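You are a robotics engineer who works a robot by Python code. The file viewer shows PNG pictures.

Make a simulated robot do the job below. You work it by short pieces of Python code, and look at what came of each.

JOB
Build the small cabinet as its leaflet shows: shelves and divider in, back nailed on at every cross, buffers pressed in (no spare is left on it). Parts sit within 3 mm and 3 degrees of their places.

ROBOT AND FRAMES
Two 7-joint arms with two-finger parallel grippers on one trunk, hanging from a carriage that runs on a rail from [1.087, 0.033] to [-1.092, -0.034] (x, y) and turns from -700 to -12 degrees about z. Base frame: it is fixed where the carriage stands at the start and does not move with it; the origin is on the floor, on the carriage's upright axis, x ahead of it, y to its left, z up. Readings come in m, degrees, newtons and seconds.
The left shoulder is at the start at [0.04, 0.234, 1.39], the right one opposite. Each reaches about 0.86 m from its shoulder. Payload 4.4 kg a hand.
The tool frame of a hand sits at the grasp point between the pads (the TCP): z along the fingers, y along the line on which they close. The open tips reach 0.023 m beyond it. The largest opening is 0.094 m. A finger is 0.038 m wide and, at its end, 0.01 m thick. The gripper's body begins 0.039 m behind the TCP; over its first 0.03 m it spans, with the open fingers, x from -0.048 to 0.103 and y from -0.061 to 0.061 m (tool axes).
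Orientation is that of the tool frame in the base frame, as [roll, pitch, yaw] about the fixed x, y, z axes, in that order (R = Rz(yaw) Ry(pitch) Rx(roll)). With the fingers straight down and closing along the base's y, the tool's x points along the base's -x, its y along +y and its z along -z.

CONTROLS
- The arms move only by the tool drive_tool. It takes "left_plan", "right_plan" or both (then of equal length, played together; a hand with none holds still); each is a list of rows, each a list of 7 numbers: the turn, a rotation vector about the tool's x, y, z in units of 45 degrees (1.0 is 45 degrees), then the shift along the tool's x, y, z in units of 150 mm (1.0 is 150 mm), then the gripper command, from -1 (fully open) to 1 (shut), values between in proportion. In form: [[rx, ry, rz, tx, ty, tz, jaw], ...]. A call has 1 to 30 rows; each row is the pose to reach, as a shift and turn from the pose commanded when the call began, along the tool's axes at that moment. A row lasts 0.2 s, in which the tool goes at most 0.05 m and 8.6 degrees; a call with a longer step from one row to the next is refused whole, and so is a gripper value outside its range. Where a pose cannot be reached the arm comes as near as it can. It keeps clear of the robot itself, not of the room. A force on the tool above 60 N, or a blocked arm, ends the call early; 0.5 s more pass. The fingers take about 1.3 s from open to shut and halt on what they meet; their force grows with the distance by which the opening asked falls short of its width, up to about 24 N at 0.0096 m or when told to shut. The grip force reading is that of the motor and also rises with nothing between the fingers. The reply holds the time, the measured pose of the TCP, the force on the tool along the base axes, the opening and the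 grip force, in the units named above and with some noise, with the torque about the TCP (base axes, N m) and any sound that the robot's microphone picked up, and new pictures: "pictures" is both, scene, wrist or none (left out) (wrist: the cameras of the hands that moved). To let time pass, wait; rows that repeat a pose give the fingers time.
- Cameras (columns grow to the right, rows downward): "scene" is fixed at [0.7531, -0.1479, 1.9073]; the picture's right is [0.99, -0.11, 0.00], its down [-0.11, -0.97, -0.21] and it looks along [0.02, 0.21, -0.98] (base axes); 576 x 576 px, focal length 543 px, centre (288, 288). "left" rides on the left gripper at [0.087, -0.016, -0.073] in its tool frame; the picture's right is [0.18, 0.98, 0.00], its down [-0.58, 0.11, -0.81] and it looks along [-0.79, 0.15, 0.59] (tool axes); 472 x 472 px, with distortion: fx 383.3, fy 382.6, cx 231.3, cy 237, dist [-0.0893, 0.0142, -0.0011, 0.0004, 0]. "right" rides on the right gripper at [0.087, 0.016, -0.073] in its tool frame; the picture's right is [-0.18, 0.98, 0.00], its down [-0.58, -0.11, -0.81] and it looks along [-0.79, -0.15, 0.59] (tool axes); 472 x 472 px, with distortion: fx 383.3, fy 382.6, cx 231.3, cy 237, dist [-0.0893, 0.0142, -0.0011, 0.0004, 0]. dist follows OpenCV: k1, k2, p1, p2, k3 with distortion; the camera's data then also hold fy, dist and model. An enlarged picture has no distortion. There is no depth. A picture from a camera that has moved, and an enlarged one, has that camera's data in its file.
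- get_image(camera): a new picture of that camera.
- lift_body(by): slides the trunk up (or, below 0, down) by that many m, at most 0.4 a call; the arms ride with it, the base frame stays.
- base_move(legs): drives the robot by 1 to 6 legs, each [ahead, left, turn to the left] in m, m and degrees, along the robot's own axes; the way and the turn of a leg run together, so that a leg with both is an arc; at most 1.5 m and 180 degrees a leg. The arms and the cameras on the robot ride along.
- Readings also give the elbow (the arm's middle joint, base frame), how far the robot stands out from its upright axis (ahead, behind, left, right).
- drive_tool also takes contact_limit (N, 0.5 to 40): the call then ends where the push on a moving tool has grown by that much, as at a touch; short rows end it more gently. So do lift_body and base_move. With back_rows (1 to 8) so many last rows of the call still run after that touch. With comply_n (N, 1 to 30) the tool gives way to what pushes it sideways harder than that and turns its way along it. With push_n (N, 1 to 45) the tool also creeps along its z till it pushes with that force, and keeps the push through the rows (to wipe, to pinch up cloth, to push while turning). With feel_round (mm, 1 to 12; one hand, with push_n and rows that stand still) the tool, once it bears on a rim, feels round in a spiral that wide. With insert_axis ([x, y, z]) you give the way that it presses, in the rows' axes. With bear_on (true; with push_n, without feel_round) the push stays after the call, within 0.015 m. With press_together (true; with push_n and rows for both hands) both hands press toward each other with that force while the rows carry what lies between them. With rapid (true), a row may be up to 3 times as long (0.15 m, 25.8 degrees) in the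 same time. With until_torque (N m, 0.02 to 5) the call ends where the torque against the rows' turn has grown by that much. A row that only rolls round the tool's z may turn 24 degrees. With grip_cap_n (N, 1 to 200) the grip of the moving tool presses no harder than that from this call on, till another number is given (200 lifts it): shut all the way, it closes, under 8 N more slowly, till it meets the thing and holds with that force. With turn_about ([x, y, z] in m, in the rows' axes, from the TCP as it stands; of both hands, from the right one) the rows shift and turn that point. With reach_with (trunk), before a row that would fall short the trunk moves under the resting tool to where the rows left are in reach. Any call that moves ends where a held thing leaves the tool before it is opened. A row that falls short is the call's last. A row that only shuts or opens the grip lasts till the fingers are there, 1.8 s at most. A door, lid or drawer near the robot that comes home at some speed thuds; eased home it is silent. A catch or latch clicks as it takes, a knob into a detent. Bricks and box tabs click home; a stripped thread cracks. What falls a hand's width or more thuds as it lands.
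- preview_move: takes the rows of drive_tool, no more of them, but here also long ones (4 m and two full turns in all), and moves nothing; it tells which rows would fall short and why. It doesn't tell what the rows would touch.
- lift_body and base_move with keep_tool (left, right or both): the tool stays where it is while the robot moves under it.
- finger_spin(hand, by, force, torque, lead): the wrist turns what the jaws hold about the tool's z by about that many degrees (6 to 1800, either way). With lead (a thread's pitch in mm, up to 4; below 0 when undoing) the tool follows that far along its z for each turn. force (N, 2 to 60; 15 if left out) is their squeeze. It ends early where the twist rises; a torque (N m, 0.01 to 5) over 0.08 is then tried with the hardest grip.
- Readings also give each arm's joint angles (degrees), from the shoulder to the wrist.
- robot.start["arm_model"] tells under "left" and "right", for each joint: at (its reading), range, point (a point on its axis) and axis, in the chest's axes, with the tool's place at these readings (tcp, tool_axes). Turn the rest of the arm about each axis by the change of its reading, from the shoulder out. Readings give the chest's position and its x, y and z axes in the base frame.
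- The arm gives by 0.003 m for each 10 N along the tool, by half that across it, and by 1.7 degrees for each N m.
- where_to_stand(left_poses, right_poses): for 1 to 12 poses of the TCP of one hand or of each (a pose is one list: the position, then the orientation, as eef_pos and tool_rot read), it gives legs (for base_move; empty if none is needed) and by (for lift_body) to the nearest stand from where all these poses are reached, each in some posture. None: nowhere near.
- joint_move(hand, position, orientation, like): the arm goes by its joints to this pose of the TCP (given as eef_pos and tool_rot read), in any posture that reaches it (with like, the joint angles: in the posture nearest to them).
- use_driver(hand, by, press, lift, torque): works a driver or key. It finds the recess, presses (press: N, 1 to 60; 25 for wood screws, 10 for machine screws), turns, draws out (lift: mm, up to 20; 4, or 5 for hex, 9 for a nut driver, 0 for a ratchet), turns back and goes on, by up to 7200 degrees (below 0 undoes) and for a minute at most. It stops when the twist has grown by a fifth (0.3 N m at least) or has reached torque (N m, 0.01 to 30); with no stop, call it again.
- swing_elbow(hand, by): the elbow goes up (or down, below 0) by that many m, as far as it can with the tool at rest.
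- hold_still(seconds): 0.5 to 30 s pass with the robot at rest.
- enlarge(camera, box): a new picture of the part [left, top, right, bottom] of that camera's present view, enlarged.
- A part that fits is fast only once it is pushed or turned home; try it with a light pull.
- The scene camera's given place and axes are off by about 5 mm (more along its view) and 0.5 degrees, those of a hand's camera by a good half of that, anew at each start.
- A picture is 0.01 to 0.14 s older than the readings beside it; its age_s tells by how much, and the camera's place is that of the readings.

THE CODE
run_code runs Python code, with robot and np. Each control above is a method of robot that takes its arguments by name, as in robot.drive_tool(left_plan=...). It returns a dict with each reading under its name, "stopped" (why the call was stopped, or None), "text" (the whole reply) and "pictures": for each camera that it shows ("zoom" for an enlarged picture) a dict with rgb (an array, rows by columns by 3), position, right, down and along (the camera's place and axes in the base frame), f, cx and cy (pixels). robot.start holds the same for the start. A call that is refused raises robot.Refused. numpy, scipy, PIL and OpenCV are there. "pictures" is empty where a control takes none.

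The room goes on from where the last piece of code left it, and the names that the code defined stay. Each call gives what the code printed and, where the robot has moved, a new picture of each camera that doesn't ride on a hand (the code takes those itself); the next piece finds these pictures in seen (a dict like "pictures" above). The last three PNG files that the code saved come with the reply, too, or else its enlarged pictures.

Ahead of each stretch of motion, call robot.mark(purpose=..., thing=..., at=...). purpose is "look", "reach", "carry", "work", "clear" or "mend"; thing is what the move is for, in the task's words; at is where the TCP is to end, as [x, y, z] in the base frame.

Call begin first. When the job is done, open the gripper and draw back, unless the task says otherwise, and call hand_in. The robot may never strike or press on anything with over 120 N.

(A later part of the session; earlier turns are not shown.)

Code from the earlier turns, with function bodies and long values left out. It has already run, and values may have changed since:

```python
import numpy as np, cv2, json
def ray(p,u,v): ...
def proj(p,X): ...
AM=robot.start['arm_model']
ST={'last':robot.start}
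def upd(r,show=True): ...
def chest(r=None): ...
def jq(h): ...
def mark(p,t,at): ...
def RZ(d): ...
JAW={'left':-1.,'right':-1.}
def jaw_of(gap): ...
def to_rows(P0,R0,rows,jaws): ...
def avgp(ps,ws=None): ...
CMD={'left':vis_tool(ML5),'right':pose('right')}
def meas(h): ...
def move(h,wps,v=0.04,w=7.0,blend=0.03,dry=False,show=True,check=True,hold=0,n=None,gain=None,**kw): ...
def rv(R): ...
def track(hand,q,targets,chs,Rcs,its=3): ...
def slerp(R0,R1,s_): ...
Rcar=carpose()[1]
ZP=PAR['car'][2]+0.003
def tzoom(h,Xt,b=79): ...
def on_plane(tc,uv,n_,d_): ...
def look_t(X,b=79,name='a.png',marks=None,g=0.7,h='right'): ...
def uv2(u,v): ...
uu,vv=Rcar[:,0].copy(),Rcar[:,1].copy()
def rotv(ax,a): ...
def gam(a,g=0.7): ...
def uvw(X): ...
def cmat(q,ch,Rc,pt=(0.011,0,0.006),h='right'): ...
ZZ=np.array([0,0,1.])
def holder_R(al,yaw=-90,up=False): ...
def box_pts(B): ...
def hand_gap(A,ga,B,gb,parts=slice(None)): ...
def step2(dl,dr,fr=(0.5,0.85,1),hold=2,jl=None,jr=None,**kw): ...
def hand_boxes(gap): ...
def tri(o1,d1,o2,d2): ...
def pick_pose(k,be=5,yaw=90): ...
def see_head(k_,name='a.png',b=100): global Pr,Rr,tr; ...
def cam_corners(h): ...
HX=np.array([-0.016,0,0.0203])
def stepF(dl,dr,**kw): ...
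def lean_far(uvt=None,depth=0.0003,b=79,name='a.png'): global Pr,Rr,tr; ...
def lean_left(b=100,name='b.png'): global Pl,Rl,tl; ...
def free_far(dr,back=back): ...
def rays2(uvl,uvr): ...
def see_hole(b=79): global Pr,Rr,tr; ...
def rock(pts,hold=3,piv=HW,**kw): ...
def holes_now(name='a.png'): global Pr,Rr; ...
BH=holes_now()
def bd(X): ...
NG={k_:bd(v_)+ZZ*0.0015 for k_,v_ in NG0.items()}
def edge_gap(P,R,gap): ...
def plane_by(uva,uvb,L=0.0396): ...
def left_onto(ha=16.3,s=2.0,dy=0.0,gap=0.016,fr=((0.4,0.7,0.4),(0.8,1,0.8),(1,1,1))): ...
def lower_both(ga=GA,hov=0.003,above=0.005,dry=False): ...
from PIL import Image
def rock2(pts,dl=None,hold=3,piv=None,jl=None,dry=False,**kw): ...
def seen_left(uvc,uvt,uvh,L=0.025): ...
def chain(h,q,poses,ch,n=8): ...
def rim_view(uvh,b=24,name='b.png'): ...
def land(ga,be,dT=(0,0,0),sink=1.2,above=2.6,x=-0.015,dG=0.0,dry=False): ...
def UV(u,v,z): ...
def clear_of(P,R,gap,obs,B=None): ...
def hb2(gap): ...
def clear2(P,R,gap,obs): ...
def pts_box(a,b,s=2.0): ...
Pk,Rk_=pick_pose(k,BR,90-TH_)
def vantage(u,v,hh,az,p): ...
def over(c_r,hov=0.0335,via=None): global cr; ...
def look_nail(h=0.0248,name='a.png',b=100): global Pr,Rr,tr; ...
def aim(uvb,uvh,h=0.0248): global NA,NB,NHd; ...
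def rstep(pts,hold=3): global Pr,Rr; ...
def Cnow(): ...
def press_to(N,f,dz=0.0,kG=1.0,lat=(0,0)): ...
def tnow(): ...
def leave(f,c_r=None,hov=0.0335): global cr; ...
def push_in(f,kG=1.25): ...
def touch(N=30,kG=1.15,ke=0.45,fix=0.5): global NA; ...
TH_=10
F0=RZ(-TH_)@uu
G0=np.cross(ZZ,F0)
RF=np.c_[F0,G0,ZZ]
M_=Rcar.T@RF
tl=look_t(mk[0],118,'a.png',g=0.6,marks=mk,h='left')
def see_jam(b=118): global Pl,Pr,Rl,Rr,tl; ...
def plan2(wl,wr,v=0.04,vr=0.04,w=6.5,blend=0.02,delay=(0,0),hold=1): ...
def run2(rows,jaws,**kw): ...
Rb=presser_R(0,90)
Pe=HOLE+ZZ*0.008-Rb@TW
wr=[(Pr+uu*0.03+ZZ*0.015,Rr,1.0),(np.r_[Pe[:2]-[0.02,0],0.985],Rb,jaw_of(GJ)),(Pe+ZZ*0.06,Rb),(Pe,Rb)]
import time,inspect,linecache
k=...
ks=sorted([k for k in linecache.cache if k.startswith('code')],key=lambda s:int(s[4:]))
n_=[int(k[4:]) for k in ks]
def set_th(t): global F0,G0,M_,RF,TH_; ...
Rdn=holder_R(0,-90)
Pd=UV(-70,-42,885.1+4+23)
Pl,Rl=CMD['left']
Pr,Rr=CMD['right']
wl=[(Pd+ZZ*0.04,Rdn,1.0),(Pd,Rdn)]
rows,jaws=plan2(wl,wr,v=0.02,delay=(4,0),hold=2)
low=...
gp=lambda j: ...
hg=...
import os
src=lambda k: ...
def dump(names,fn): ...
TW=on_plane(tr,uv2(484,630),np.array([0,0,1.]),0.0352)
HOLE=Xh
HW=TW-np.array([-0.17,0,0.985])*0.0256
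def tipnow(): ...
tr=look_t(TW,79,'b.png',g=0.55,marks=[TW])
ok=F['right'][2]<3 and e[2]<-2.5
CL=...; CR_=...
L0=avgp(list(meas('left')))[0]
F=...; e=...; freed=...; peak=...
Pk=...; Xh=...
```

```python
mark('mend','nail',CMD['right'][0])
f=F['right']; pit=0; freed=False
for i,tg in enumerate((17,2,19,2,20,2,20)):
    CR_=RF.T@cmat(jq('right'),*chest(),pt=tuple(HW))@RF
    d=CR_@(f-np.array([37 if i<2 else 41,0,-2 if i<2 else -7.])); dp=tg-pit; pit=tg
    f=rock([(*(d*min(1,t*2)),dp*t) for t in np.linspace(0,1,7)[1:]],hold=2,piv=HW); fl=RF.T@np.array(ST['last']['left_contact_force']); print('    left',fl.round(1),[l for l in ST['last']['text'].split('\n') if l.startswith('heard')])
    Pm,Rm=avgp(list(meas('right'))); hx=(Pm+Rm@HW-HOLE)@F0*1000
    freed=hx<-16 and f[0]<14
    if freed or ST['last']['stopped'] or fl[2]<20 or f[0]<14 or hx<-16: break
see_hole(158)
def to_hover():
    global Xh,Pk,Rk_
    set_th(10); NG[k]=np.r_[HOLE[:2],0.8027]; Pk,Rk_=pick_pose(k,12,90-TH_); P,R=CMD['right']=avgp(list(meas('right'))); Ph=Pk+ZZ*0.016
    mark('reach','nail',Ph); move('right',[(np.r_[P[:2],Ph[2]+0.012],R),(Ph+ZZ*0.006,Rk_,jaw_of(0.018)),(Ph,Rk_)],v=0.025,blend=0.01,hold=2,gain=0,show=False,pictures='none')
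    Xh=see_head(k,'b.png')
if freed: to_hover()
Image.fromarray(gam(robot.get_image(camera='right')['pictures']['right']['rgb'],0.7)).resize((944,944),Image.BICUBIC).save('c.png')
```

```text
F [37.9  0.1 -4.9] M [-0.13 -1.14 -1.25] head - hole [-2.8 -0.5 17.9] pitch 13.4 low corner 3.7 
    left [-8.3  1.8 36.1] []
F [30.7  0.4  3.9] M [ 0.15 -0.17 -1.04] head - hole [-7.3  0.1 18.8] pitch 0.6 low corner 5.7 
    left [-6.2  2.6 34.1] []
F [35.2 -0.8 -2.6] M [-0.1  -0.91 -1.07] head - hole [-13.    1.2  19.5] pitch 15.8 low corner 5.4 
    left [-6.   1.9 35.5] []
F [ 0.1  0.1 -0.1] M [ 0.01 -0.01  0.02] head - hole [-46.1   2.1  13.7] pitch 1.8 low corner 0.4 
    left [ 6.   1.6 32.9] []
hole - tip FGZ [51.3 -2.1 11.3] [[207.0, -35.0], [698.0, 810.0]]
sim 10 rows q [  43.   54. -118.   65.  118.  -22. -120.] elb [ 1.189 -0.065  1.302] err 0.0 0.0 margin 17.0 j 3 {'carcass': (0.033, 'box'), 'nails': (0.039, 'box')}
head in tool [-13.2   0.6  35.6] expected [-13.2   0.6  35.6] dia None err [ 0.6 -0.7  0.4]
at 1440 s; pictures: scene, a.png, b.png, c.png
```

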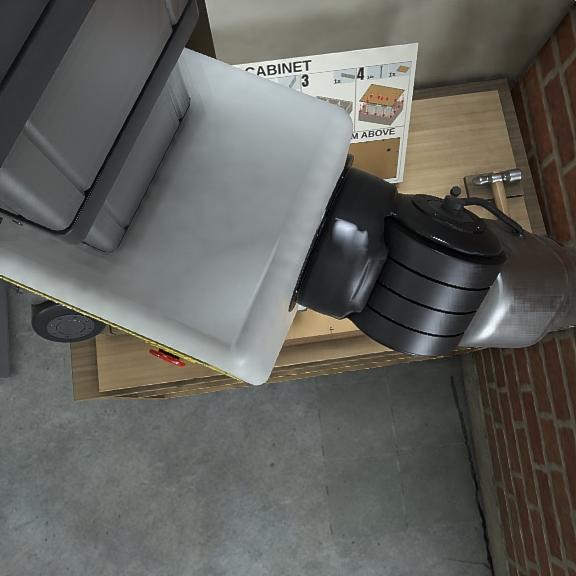

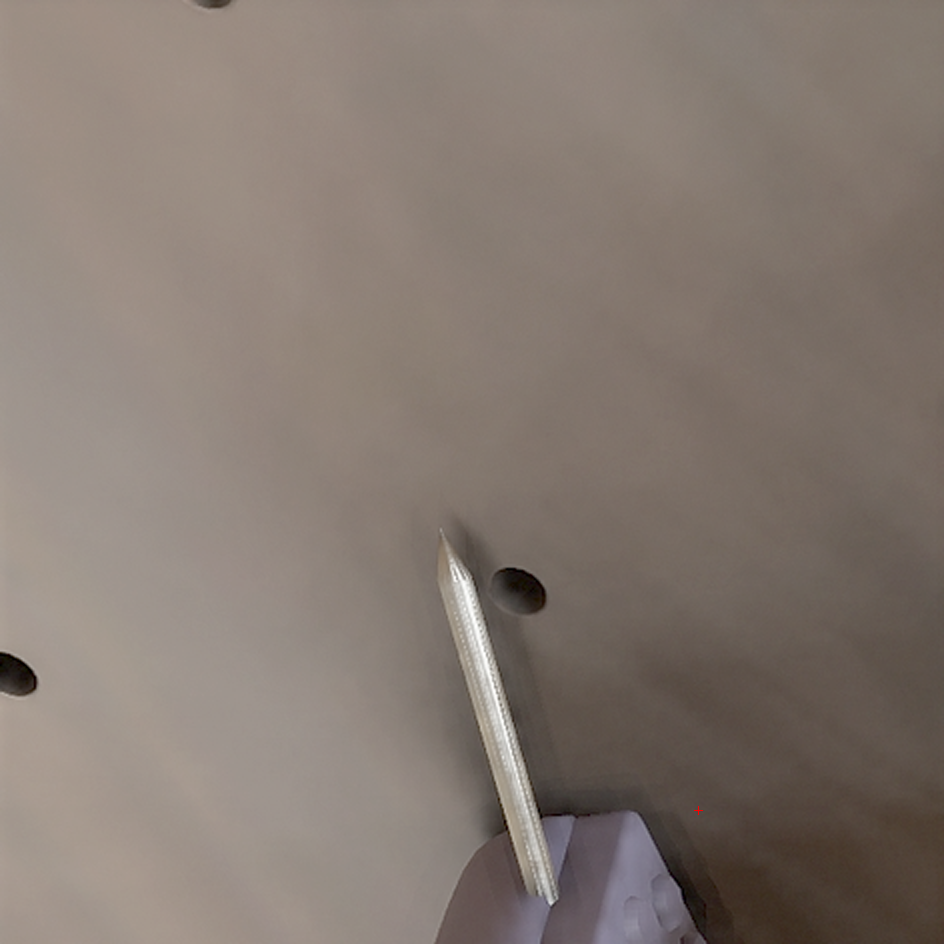

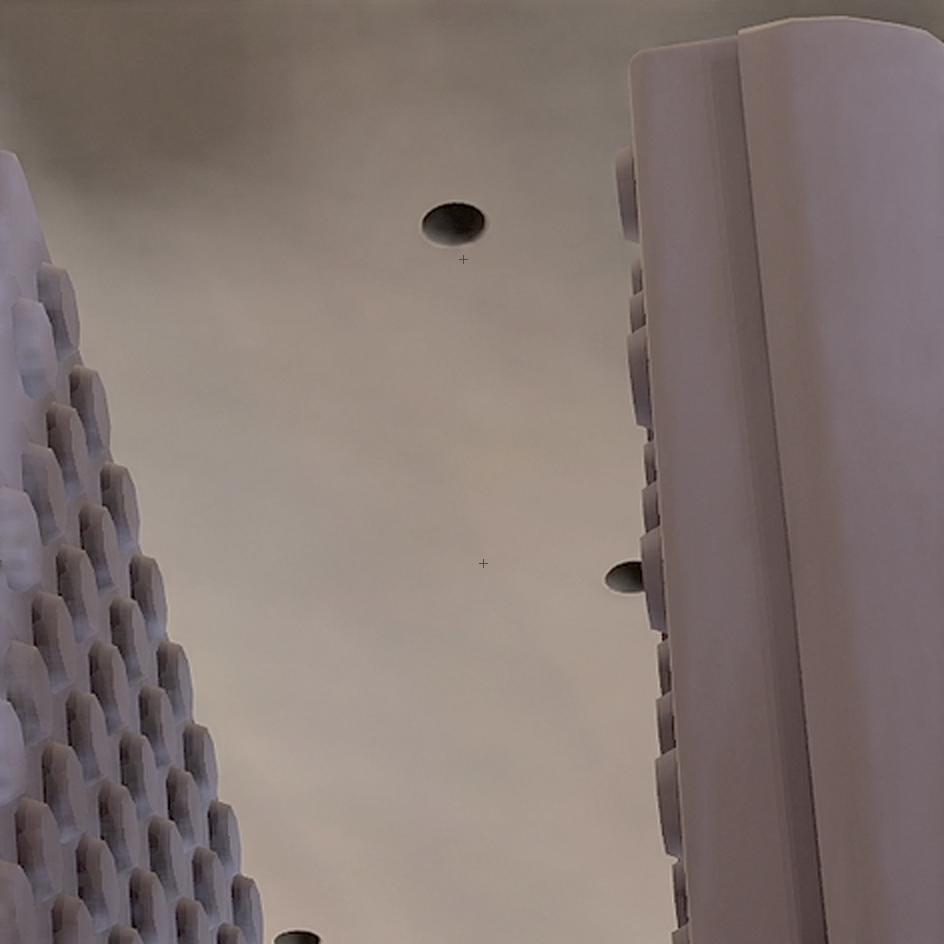

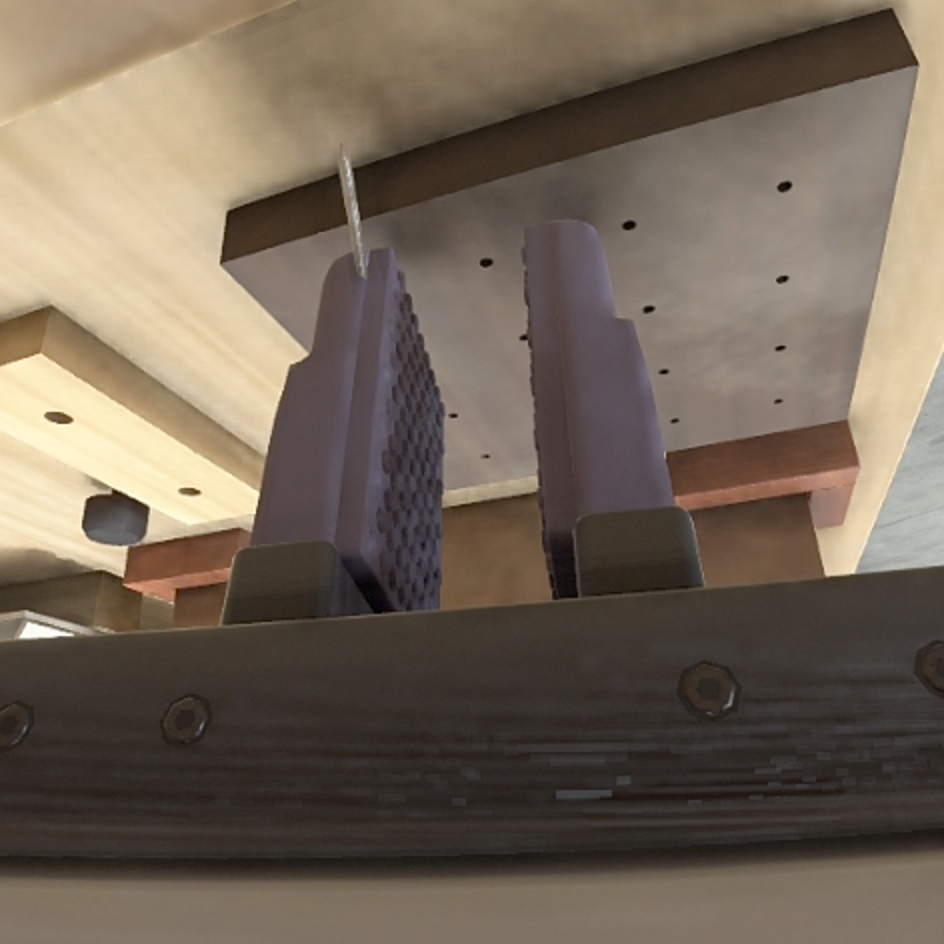

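```python
print(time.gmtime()[3:6])
GJ=0.07; HD=np.array([0.0128,-GJ/2-0.0033,0.0117]); PH=58.0; GP_=np.array([-0.019,0,0.0195]); S1=0.013
def Qof(ph):
    a=np.radians(ph); d=np.array([np.sin(a),0,np.cos(a)]); y=np.array([0,1.,0]); return np.c_[d,np.cross(y,d),y]
def left_for(Pr_,Rr_,ph,s1=S1,back=0.0,hd=None):
    R=Rr_@Qof(ph); X=Pr_+Rr_@(HD if hd is None else hd)+R[:,0]*s1; return X-R@GP_-R[:,2]*back,R
def seg(A,B,n): return [(A[0]+(B[0]-A[0])*t,slerp(A[1],B[1],t)) for t in np.linspace(0,1,n+1)[1:]]
def follow(h,q,poses,ch,n=6):
    tg=[]
    for A,B in zip(poses,poses[1:]): tg+=seg(A,B,max(2,int(max(np.linalg.norm(A[0]-B[0])/0.05,np.degrees(np.linalg.norm(rv(B[1]@A[1].T)))/12))+1))
    o=track(h,q,tg,[ch[0]]*len(tg),[ch[1]]*len(tg)); Q=np.array([q]+[x[0] for x in o]); lo,hi=np.array(AM[h]['range']).T
    return dict(q=Q[-1],Q=Q,err=max(x[2] for x in o)+max(x[3] for x in o)*0.002,mg=np.minimum(Q-lo,hi-Q)[1:].min(),tr=np.abs(np.diff(Q,axis=0)).sum(),o=o,tg=tg)
ch=chest(); Lm=avgp(list(meas('left'))); Rm_=CMD['right']; ql,qr=jq('left'),jq('right'); res=[]; t0=time.time()
L1=(Lm[0]+ZZ*0.05-uu*0.02,Lm[1]); R1=(np.r_[Rm_[0][:2],0.97],Rm_[1])
for u0 in (-60,20):
  for p in (40,55):
    for az in (-25,0,25):
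      for ro in (-120,-90,-60,60,90,120):
        Rl_=holder_R(p,-90-az)@RZ(ro); Rr_=Rl_@Qof(85).T; Pr_=UV(u0,-30,1000)-Rr_@HD
        a=follow('left',ql,[Lm,L1,left_for(Pr_,Rr_,PH,back=0.03),left_for(Pr_,Rr_,PH),left_for(Pr_,Rr_,112)],ch)
        if a['err']>0.002 or a['Q'][3:,1].min()<-9: continue
        b=follow('right',qr,[Rm_,R1,(Pr_,Rr_)],ch)
        if b['err']>0.002: continue
        res.append((min(a['mg'],b['mg'],18)-0.015*(a['tr']+b['tr']),u0,p,az,ro,round(a['mg']),round(b['mg']),round(a['tr']),round(b['tr']),a['q'].round(0),b['q'].round(0),Pr_,Rr_))
res.sort(key=lambda r:-r[0]); print(len(res),round(time.time()-t0))
for r_ in res[:6]: print(r_[:11])
gp=lambda j: max(0,(1-j)/2*0.101-0.007)
def lowest(P,R,gap): return (P+box_pts(hand_boxes(gap))@R.T)[:,2].min()
def two_views(bl=118,br=118):
    global Pl,Rl,Pr,Rr,tl,tr
    Pl,Rl=avgp(list(meas('left'))); Pr,Rr=avgp(list(meas('right'))); d=Qof(PH)[:,0]; y=HD[1]
    mr=[HD,HD+d*0.0262,np.array([0.019,y,0.023]),np.array([-0.019,y,0.023])]; ml=[Rl.T@(Pr+Rr@x-Pl) for x in mr]
    tl=look_t((ml[0]+ml[1])/2,bl,'a.png',g=0.65,marks=ml,h='left'); cl=[Rr.T@(Pl+Rl@np.array([-0.019,s_*ST['last']['left_finger_gap']/2,0.023])-Pr) for s_ in (1,-1)]
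    tr=look_t(HD+d*0.014,br,'b.png',g=0.65,marks=mr[:3]+cl)
    print('left marks',(proj(tl,ml)*2+.5).round(0).tolist(),'right marks',(proj(tr,mr[:3]+cl)*2+.5).round(0).tolist(),'head, tip in left',(np.array(ml[:2])*1000).round(1).tolist())
for r_ in res[:4]:
    Pr2,Rr2=r_[-2:]; Ls=left_for(Pr2,Rr2,PH,back=0.022); keep=dict(CMD)
    CL=cmat(ql,*ch,pt=(0,0,0.023),h='left'); fL=np.array(ST['last']['left_contact_force']); CMD['left']=(CMD['left'][0]+CL@fL*0.001+ZZ*0.004,CMD['left'][1])
    wl=[(L1[0],slerp(L1[1],Ls[1],0.1),1.0),(Ls[0]-Ls[1][:,2]*0.03,Ls[1],jaw_of(0.024)),Ls]; wr=[(R1[0],slerp(R1[1],Rr2,0.15),jaw_of(0.04)),(Pr2+uu*0.03+ZZ*0.005,Rr2,jaw_of(GJ)),(Pr2,Rr2)]
    rows,jaws=plan2(wl,wr,v=0.03,vr=0.04,w=7,hold=2); up=CMD['left']; CMD['left']=keep['left']
    hg=min(hand_gap(a[:2],gp(ja),b[:2],gp(jb)) for a,b,ja,jb in zip(rows['left'],rows['right'],jaws['left'],jaws['right']))
    lw={h:[round((lowest(x[0],x[1],gp(j))-ZP)*1000) for x,j in zip(rows[h],jaws[h])] for h in rows}; print(lw)
    ok=hg>0.004 and min(lw['left'][4:])>28 and all(l>28 or uvw(x[0])[0]>262 for l,x in zip(lw['right'],rows['right']))
    print(r_[1:5],'gap',hg,ok)
    if ok:
        mark('mend','nail',Ls[0]); step2(Rcar.T@(up[0]-CMD['left'][0])*1000,None,fr=(0.3,0.6,0.85,1),hold=0)
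        run2(rows,jaws); two_views(); print(jq('left'),jq('right')); break
```

```text
(16, 50, 4)
26 2
(np.float64(9.541256509830268), -60, 55, 0, 60, 18, 20, 268, 277, array([  1.,  25., -86., 115., -32., -44., -44.]), array([  56.,   38., -127.,  116.,   82.,  -45., -146.]))
(np.float64(8.872210782752884), 20, 55, 25, 60, 18, 22, 337, 253, array([ 21.,  15., -92., 104.,   9., -34., -73.]), array([  54.,   55., -125.,  116.,   89.,  -33., -150.]))
(np.float64(8.590086766273998), 20, 55, 0, 90, 18, 17, 286, 287, array([ 18.,  12., -98., 107., -25., -53., -63.]), array([  55.,   57., -130.,  120.,   54.,  -20., -139.]))
(np.float64(8.518218673730303), -60, 55, 0, 90, 18, 20, 307, 306, array([ 11.,  23., -97., 116., -33., -51., -64.]), array([  47.,   49., -126.,  124.,   28.,  -28., -112.]))
(np.float64(8.515275761326434), -60, 55, 25, 60, 18, 19, 351, 263, array([ 16.,  26., -93., 114.,   2., -33., -72.]), array([  52.,   46., -128.,  120.,   67.,  -29., -122.]))
(np.float64(8.035225088724571), 20, 40, 25, 90, 18, 23, 332, 314, array([ 28.,   8., -97., 106.,  15., -55., -98.]), array([  35.,   63., -116.,  115.,   40.,    2., -117.]))
22 rows; hand gaps [335, 344, 358, 367, 367, 353, 333, 308, 285, 262, 241, 211, 173, 144, 119, 91, 64, 37, 18, 10, 10, 10]
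left 22 rows q [-20.  25. -68. 115. -27. -32. -11.] elb [0.291 0.139 1.152] err 0.0 0.0 margin 16.0 j 2 {'nails': (0.042, 'body')}
right 22 rows q [  51.   40. -120.  116.   80.  -51. -148.] elb [1.168 0.025 1.284] err 0.0 0.0 margin 20.0 j 7 {'brick': (0.049, 'cam')}
arm to arm 0.07
{'left': [8, 22, 43, 52, 58, 63, 69, 75, 74, 70, 67, 60, 51, 48, 48, 48, 48, 48, 48, 48, 48, 48], 'right': [-69, -45, -7, 32, 55, 56, 57, 57, 58, 58, 58, 58, 59, 59, 59, 59, 60, 59, 57, 55, 55, 55]}
(-60, 55, 0, 60) gap 0.010324997970652118 True
FL [ 0.   0.6 -0.4] FR [-0.6  0.3  0.2] gaps 0.0 0.0175  []
None [-0.4, 0.6, -0.4] [0.1, 0.2, -0.6] 0.0245 0.0699 []
left marks [[438.0, 650.0], [523.0, 285.0], [355.0, 489.0], [-49.0, 833.0]] right marks [[606.0, 867.0], [409.0, 159.0], [593.0, 556.0], [-114.0, 636.0], [250.0, 545.0]] head, tip in left [[-32.2, 1.2, 41.5], [-6.0, 1.2, 41.3]]
[-19.6  24.2 -67.7 114.6 -27.4 -31.7 -11.1] [  50.8   40.9 -119.9  115.7   81.2  -50.9 -148.6]
at 1446 s; pictures: scene, a.png, b.png
```

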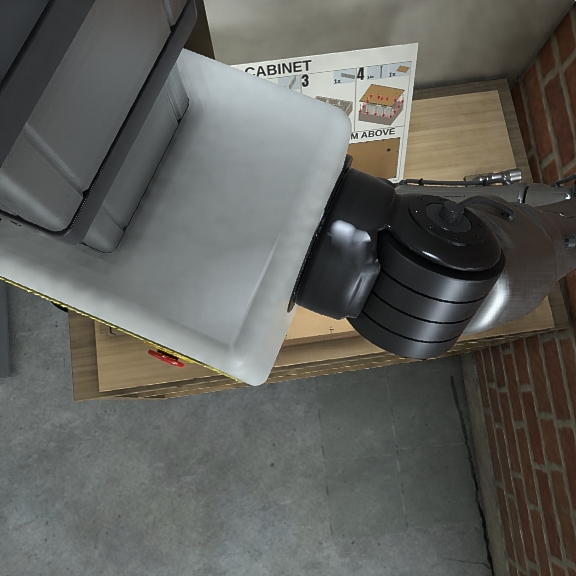

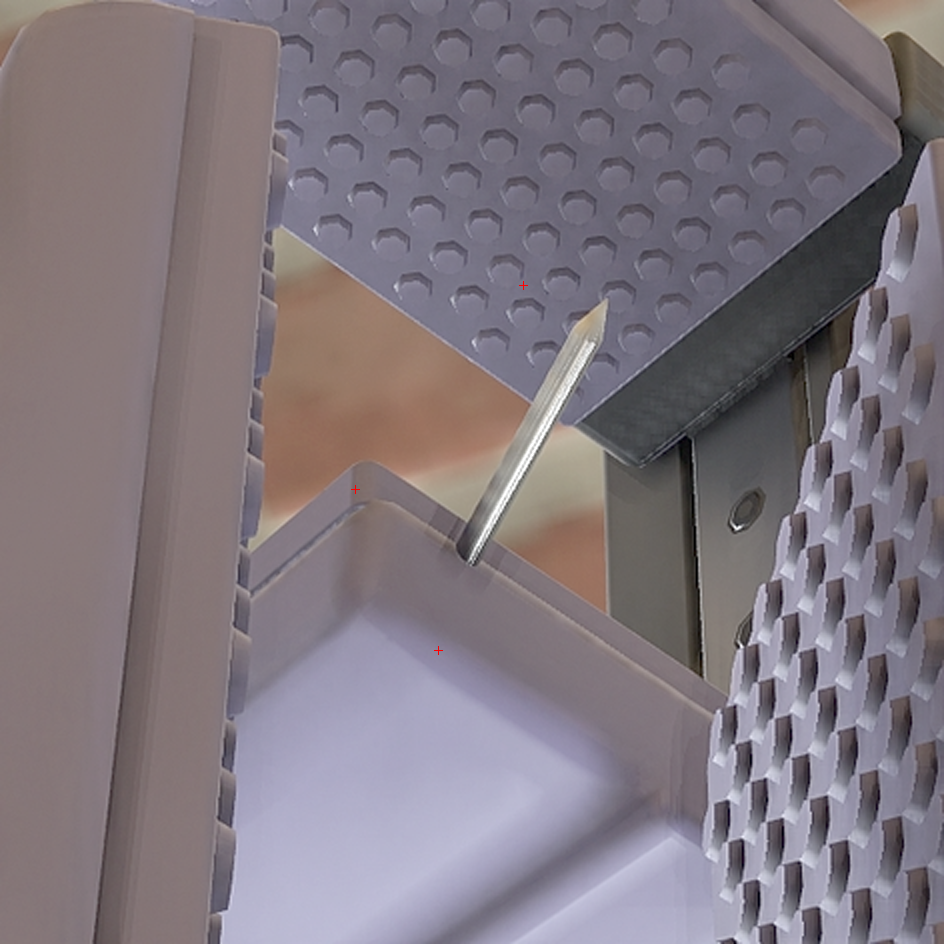

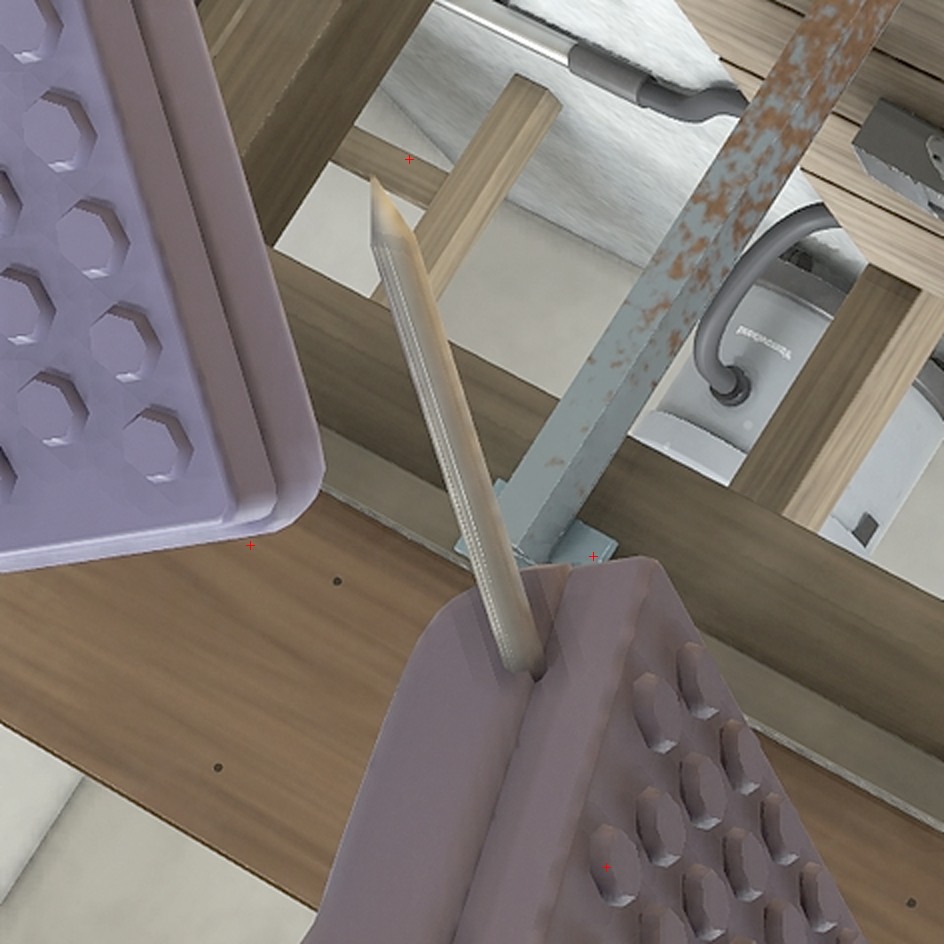

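```python
def on_seam(uv,dy=-0.0008):
    o,d=ray(tl,*uv2(*uv)); o=Rr.T@(Pl+Rl@o-Pr); d=Rr.T@Rl@d; return o+d*(HD[1]+dy-o[1])/d[1]
Ta,Ea,Ca=on_seam((607,299)),on_seam((467,556)),on_seam((366,499)); print('tip,entry,corner',(np.array([Ta,Ea,Ca])*1000).round(1).tolist())
def both(ul,ur):
    o,d=ray(tl,*uv2(*ul)); o2,d2=ray(tr,*uv2(*ur)); return tri(Rr.T@(Pl+Rl@o-Pr),Rr.T@Rl@d,o2,d2)
Tb,Eb,Cb=both((607,299),(372,177)),both((467,556),(524,668)),both((366,499),(572,570)); print('stereo',(np.array([Tb,Eb,Cb])*1000).round(1).tolist())
dn=Ta-Ea; PH=float(np.degrees(np.arctan2(dn[0],dn[2]))); print('angle',PH,'free length',np.linalg.norm(dn))
HD=Ta-Qof(PH)[:,0]*0.0262; print('head',(HD*1000).round(1))
def rel_state():
    global Pl,Rl,Pr,Rr
    Pl,Rl=avgp(list(meas('left'))); Pr,Rr=avgp(list(meas('right'))); d=Rr.T@Rl[:,0]; return Rl.T@(Pl+Rl@GP_-Pr-Rr@HD)*1000,float(np.degrees(np.arctan2(d[0],d[2])))
Pg,Rg=left_for(Pr,Rr,PH,0.0128); Pc,Rc=CMD['left']; Re=Rg@Rl.T@Rc; d=Pg-Pl; dz=Rg[:,2]*(d@Rg[:,2]); j=jaw_of(0.010)
rows=[(Pc+(d-dz)*a+dz*b,slerp(Rc,Re,a)) for a,b in zip((0.4,0.85,1,1,1,1),(0.15,0.45,0.8,1,1,1))]
mark('mend','nail',Pg); r=robot.drive_tool(left_plan=to_rows(Pc,Rc,rows,[jaw_of(0.02),jaw_of(0.014),j,j,j,j]),pictures='none'); upd(r,False); CMD['left']=rows[-1]; JAW['left']=j
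e,ph=rel_state(); print('left edge from head',e.round(1),round(ph),r['left_mean force'],r['stopped']); two_views()
os.replace('a.png','a0.png'); os.replace('b.png','b0.png')
def wig(dph,pull,lat,n=3,g=0.85,hold=2):
    global fR
    e,ph=rel_state(); Rq=rotv(Rr[:,1],dph); d,nn=Rq@Rl[:,0],Rq@Rl[:,1]; df=(pull*d+lat*nn-fR)*g
    ch=chest(); CLw=cmat(jq('left'),*ch,pt=(-0.012,0,0.0195),h='left'); CRw=cmat(jq('right'),*ch,pt=tuple(HD))
    Pc,Rc=CMD['left']; pv=GP_-[e[0]*0.001-0.002,0,0]; X=Pc+Rc@pv; ts=list(np.linspace(0,1,n+1)[1:])+[1]*hold
    a=[(X+CLw@df*0.001*t-rotv(Rr[:,1],dph*t)@Rc@pv,rotv(Rr[:,1],dph*t)@Rc) for t in ts]; b=[(CMD['right'][0]-CRw@df*0.001*t,CMD['right'][1]) for t in ts]
    r=robot.drive_tool(left_plan=to_rows(Pc,Rc,a,[1.0]*len(a)),right_plan=to_rows(*CMD['right'],b,[JAW['right']]*len(b)),pictures='none'); upd(r,False); CMD['left']=a[-1]; CMD['right']=b[-1]
    fR=(np.array(r.get('right_mean force',r['right_contact_force']))-np.array(r.get('left_mean force',r['left_contact_force'])))/2
    e,ph=rel_state(); f=Rl.T@fR; M=Rl[:,2]@(np.array(r['left_wrist_torque'])+np.cross(Pl-Pr-Rr@HD,r['left_contact_force']))
    print('ph',round(ph),'f',f.round(1),'M',round(M,2),'edge',e.round(1),'gap',r['left_finger_gap'],r['stopped'] or ''); return f,e,ph,r
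def wiggle(strokes,sg=1,pull=10.5,lat=20):
    global fR
    for st in range(strokes):
        for la in ((0.5*lat,lat) if st==0 else (0.3*lat*-1,0.4*lat,lat)):
            f,e,ph,r=wig(0 if la<lat else 3*sg,pull-2,sg*la)
            if r['stopped'] or r['left_finger_gap']<0.0003 or e[0]>24: return
        while (ph<104 if sg>0 else ph>62):
            lat=min(32,lat+3) if r['left_finger_gap']>0.0016 else lat
            f,e,ph,r=wig(11*sg,pull,sg*lat,n=2)
            if r['stopped'] or r['left_finger_gap']<0.0003 or e[0]>24: return
        look_t(HD+Qof(ph)[:,0]*0.012,100,'s%d.png'%st,g=0.65,marks=[HD]); sg=-sg
if np.linalg.norm(r['left_mean force'])<2.5 and abs(e[0]-12.8)<2.5 and abs(e[1])<3 and abs(e[2])<2.2:
    r=robot.drive_tool(left_plan=[[0,0,0,0,0,0,1]]*2,pictures='none'); upd(r,False); JAW['left']=1.0; print('shut',r['left_finger_gap'],r['left_contact_force'])
    fR=(np.array(r['right_contact_force'])-np.array(r['left_contact_force']))/2
    if r['left_finger_gap']>0.0003: wiggle(4)
rel_state(); print([l for l in ST['last']['text'].split('\n') if l.startswith('heard')])
tl=look_t(GP_+[-0.005,0,0],118,'a.png',g=0.65,marks=[GP_],h='left'); X=Rr.T@(Pl+Rl@GP_-Pr); tr=look_t((X+HD)/2,200,'b.png',g=0.65,marks=[X,HD])
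```

```text
tip,entry,corner [[37.7, -39.1, 22.4], [20.0, -39.1, 15.9], [19.4, -39.1, 22.6]]
stereo [[36.8, -37.7, 21.5], [19.8, -39.1, 15.7], [19.2, -38.9, 22.3]]
angle 69.712733416781 free length 0.01887688331069722
head [ 13.1 -39.1  13.3]
left edge from head [14.8  0.5  0.8] 70 [-0.05, 0.02, 0.03] None
left marks [[431.0, 639.0], [522.0, 285.0], [318.0, 511.0], [13.0, 877.0]] right marks [[639.0, 851.0], [376.0, 164.0], [622.0, 576.0], [552.0, 514.0], [649.0, 431.0]] head, tip in left [[-33.8, -0.5, 18.7], [-7.6, -0.4, 18.7]]
shut 0.0009 [0.6, 1.3, 0.2]
ph 69 f [15.5  9.6 -1.6] M -0.13 edge [14.6  0.3 -0.3] gap 0.0007 
ph 71 f [ 5.  21.4  0.9] M -0.25 edge [15.9  1.   0.1] gap 0.0007 
ph 82 f [11.3 19.7 -0. ] M -0.26 edge [14.7  0.8 -0.5] gap 0.0006 
ph 94 f [ 7.5 20.   0.6] M -0.26 edge [15.3  1.6  0.2] gap 0.0007 
ph 105 f [10.5 19.7  1.8] M -0.21 edge [15.2  1.8 -0.6] gap 0.0007 
ph 106 f [ 8.2  3.3 -1.6] M 0.11 edge [15.6  2.5 -0.3] gap 0.0007 
ph 106 f [10.6 -9.1 -1.7] M 0.22 edge [15.6  1.4 -1. ] gap 0.0008 
ph 102 f [  9.4 -18.4  -2.1] M 0.23 edge [15.4 -0.6 -0.9] gap 0.0008 
ph 92 f [  8.7 -18.3   1.1] M 0.29 edge [16.1 -0.9 -0.5] gap 0.0008 
ph 81 f [  8.5 -20.8   0.9] M 0.23 edge [15.7 -2.5 -0.4] gap 0.0007 
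ph 70 f [ 10.2 -20.3  -0.8] M 0.24 edge [15.8 -2.9 -0.3] gap 0.0008 
ph 59 f [  7.3 -19.    0.7] M 0.28 edge [15.8 -1.5 -0.1] gap 0.0007 
ph 58 f [10.  -4.8  1.1] M -0.03 edge [16.6 -1.8 -0.4] gap 0.0006 
ph 57 f [12.2  8.5 -0.4] M -0.24 edge [15.9 -0.1 -0.4] gap 0.0005 
ph 60 f [ 7.4 20.4 -1.1] M -0.2 edge [16.6  0.8 -0.9] gap 0.0008 
ph 71 f [10.  19.9 -1.7] M -0.25 edge [16.5  1.4 -1.3] gap 0.0008 
ph 83 f [ 9.8 19.1  1.3] M -0.13 edge [17.3  3.  -0.2] gap 0.0012 
ph 94 f [ 8.6 15.4  1.2] M -0.16 edge [19.5  5.6  0.4] gap 0.0017 
ph 105 f [ 9.3 17.3  3.1] M -0.11 edge [19.1 13.5  0.5] gap 0.0019 
ph 105 f [10.5  5.3 -2.2] M 0.06 edge [19.4 13.4 -0.7] gap 0.0019 
ph 106 f [ 5.6 -7.2 -1. ] M 0.34 edge [23.   9.6 -0.9] gap 0.0011 
ph 103 f [  6.  -12.7  -2.6] M 0.24 edge [24.2 -1.8 -2.3] gap 0.0002 
[]
at 1471 s; pictures: scene, s2.png, a.png, b.png
```

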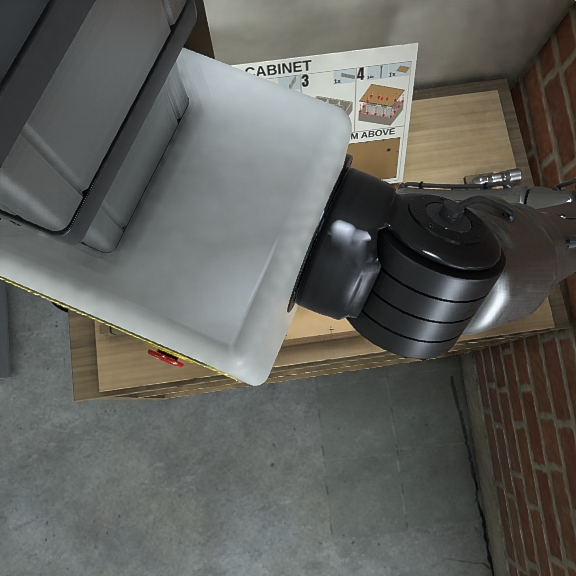

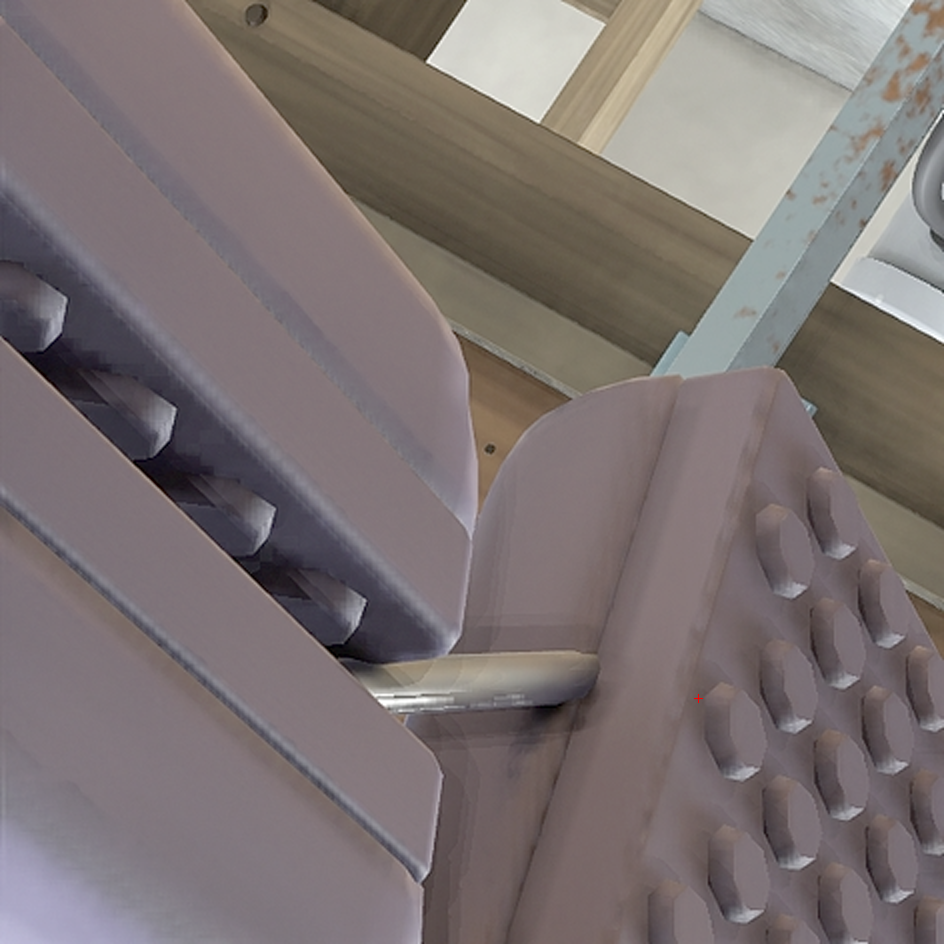

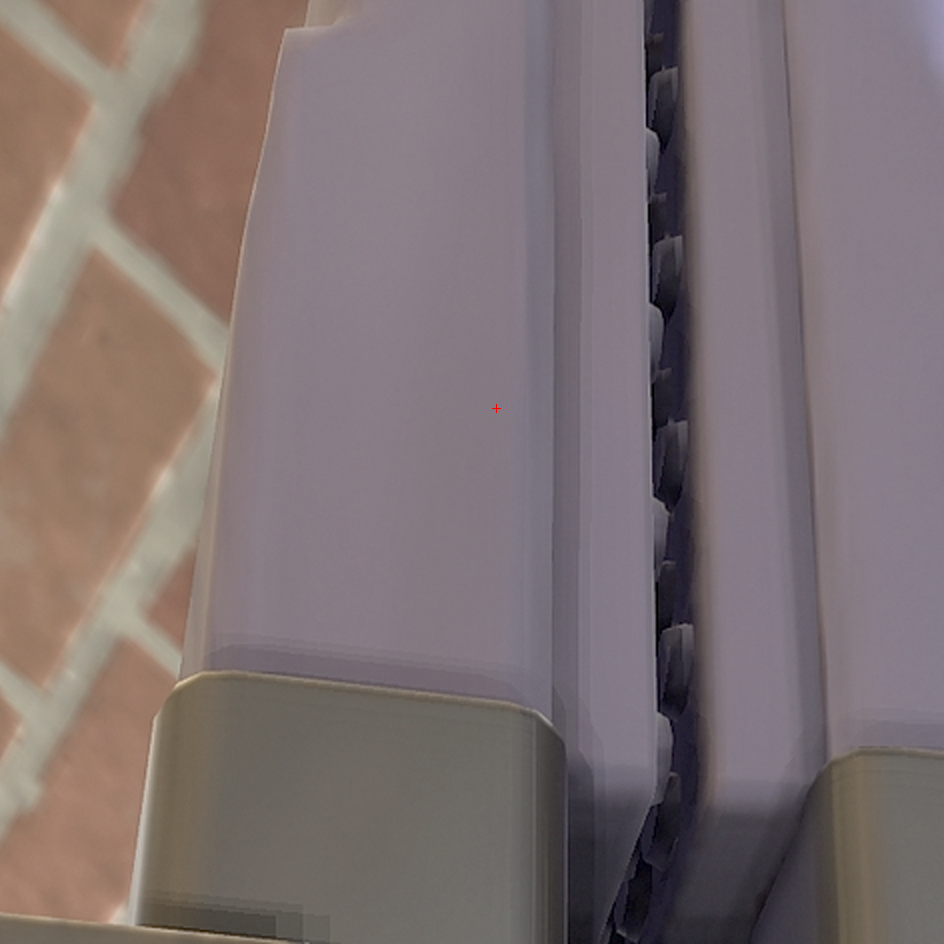

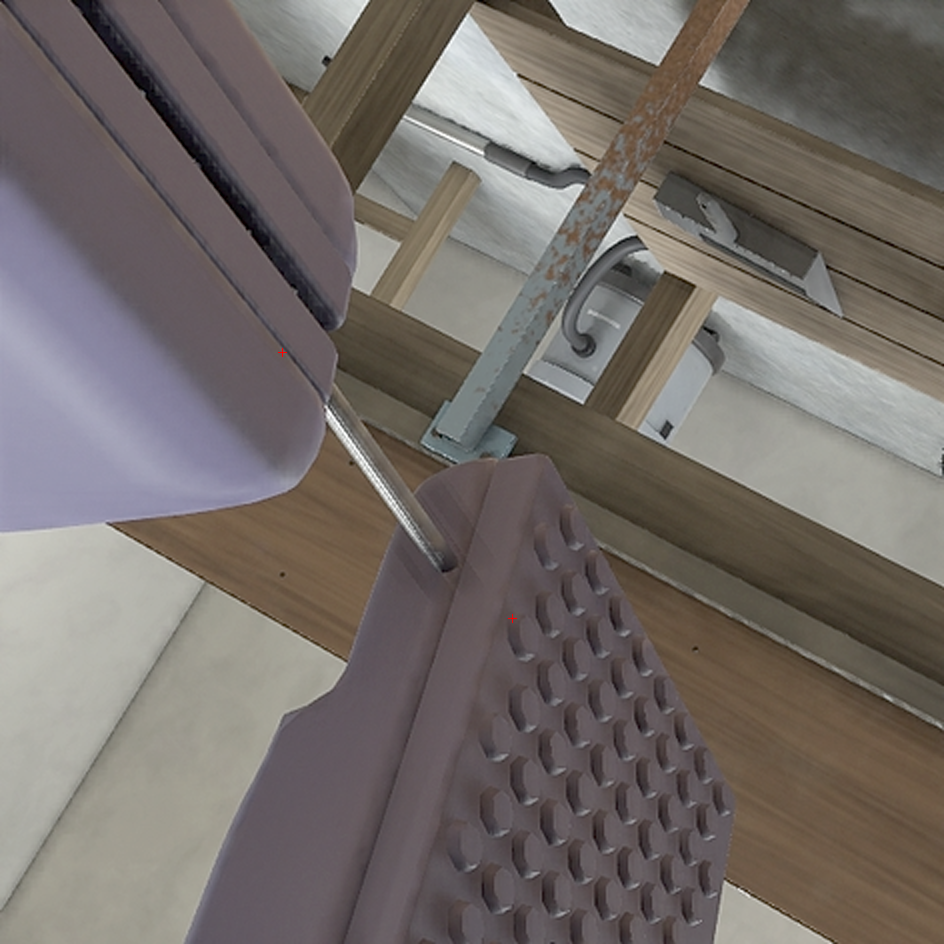

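```python
En=on_plane(tr,uv2(448,568),np.array([0,1.,0]),HD[1]); print('entry',(En*1000).round(1))
mark('mend','nail',CMD['left'][0])
wig(0,2,-3,g=0.9); f,e,ph,r=wig(0,0,0,n=2,g=0.9)
Tn=Rr.T@(Pl+Rl@np.array([-0.0172,0,0.0195])-Pr); dn=Tn-En; PH=float(np.degrees(np.arctan2(dn[0],dn[2]))); print('angle',PH,'free',np.hypot(dn[0],dn[2]))
PH=float(np.clip(PH,85,112)); En=np.array([0.0195,HD[1],En[2]]); HD0=HD.copy(); HD=En-Qof(PH)[:,0]*0.0064; print((HD*1000).round(1))
def go_left(ph,s1,j,wts=((0.5,0.3),(0.9,0.75),(1,1),(1,1),(1,1)),g=1.0):
    rel_state(); Pg,Rg=left_for(Pr,Rr,ph,s1); Pc,Rc=CMD['left']; Re=Rg@Rl.T@Rc; d=(Pg-Pl)*g; dx=Rg[:,0]*(d@Rg[:,0])
    rows=[(Pc+(d-dx)*a+dx*b,slerp(Rc,Re,a)) for a,b in wts]
    r=robot.drive_tool(left_plan=to_rows(Pc,Rc,rows,[j]*len(rows)),pictures='none'); upd(r,False); CMD['left']=rows[-1]; JAW['left']=j
    e,ph=rel_state(); print('left edge from head',e.round(1),round(ph),r['left_mean force'],r['stopped']); return e,r
j=jaw_of(0.012); r=robot.drive_tool(left_plan=[[0,0,0,0,0,0,j]],pictures='none'); upd(r,False); JAW['left']=j
two_views(); os.replace('a.png','a0.png'); os.replace('b.png','b0.png')
e,r=go_left(PH,0.0133,j)
if abs(e[0]-13.3)>0.8 or abs(e[2])>1.2: e,r=go_left(PH,0.0133,j,wts=((1,1),(1,1),(1,1)),g=0.8)
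two_views(); os.replace('a.png','a1.png'); os.replace('b.png','b1.png')
def pry(dph,pull,lat,n=2,g=0.7,hold=2):
    global fR,HD
    e,ph=rel_state(); HD=En-Qof(ph)[:,0]*0.002; return wig(dph,pull,lat,n,g,hold)
ims=[]
if np.linalg.norm(r['left_mean force'])<2.5:
    r=robot.drive_tool(left_plan=[[0,0,0,0,0,0,1]]*2,pictures='none'); upd(r,False); JAW['left']=1.0; print('shut',r['left_finger_gap'],r['left_contact_force'])
    fR=(np.array(r['right_contact_force'])-np.array(r['left_contact_force']))/2; lat=-1.5
    for i in range(9):
        if r['left_finger_gap']<0.0003: break
        f,e,ph,r=pry(-11,2.5,lat); t_=tzoom('right',En+[0.003,0,0.003],79); ims.append(gam(t_['rgb'],0.65))
        if r['left_finger_gap']>0.0013: lat=max(lat-2.5,-7)
        if r['stopped'] or r['left_finger_gap']>0.0045 or ph<12 or e[0]>19: break
    while len(ims)%3: ims.append(ims[-1]*0)
    Image.fromarray(np.vstack([np.hstack(ims[i:i+3]) for i in range(0,len(ims),3)])).save('c.png')
rel_state(); X=Rr.T@(Pl+Rl@GP_-Pr); tr=look_t((X+En)/2,118,'b.png',g=0.65,marks=[X,En]); tl=look_t(Rl.T@(Pr+Rr@En-Pl),118,'a.png',g=0.65,h='left')
```

```text
entry [ 20.6 -39.1  10.1]
ph 103 f [-1.6 -0.4  2.7] M -0.07 edge [24.7 -1.5  0.9] gap 0.0002 
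ph 103 f [ 0.4 -1.2 -1.2] M 0.01 edge [24.9 -1.7  1.1] gap 0.0002 
angle 92.92070342760472 free 0.018855121562144632
[ 13.1 -39.1  10.5]
left marks [[477.0, 619.0], [478.0, 312.0], [235.0, 561.0], [304.0, 903.0]] right marks [[692.0, 763.0], [311.0, 216.0], [689.0, 437.0], [454.0, 375.0], [507.0, 76.0]] head, tip in left [[-43.2, 4.8, 19.3], [-17.4, 0.4, 18.2]]
left edge from head [13.1  0.2  1. ] 93 [-0.11, 0.22, 0.21] None
left marks [[434.0, 646.0], [525.0, 286.0], [194.0, 550.0], [168.0, 961.0]] right marks [[692.0, 763.0], [311.0, 216.0], [689.0, 437.0], [604.0, 631.0], [670.0, 386.0]] head, tip in left [[-32.1, -0.2, 18.5], [-5.9, -0.2, 18.5]]
shut 0.0012 [-1.1, -1.3, -0.4]
ph 83 f [ 2.9 -1.3 -1.1] M 0.25 edge [ 9.  -0.5 -0.6] gap 0.0012 
ph 72 f [ 2.4 -1.8  0.7] M 0.28 edge [ 9.4 -0.7 -0.5] gap 0.0012 
ph 61 f [ 1.6 -1.5  0.9] M 0.18 edge [10.4 -1.6 -0.4] gap 0.0012 
ph 50 f [ 1.5 -1.9 -1.4] M 0.24 edge [10.7 -2.1 -0.8] gap 0.0012 
ph 39 f [ 1.8 -0.8  0.4] M 0.25 edge [11.3 -2.1 -0.6] gap 0.0013 
ph 28 f [ 3.2 -1.6  0.1] M 0.33 edge [12.3 -0.6 -1.5] gap 0.0017 
ph 18 f [ 1.  -8.5  0.6] M 0.42 edge [12.9  2.1 -0.5] gap 0.0028 
ph 7 f [ 1.2 -9.   1. ] M 0.47 edge [13.7  5.2 -1.3] gap 0.0046
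at 1484 s; pictures: scene, c.png, b.png, a.png
```

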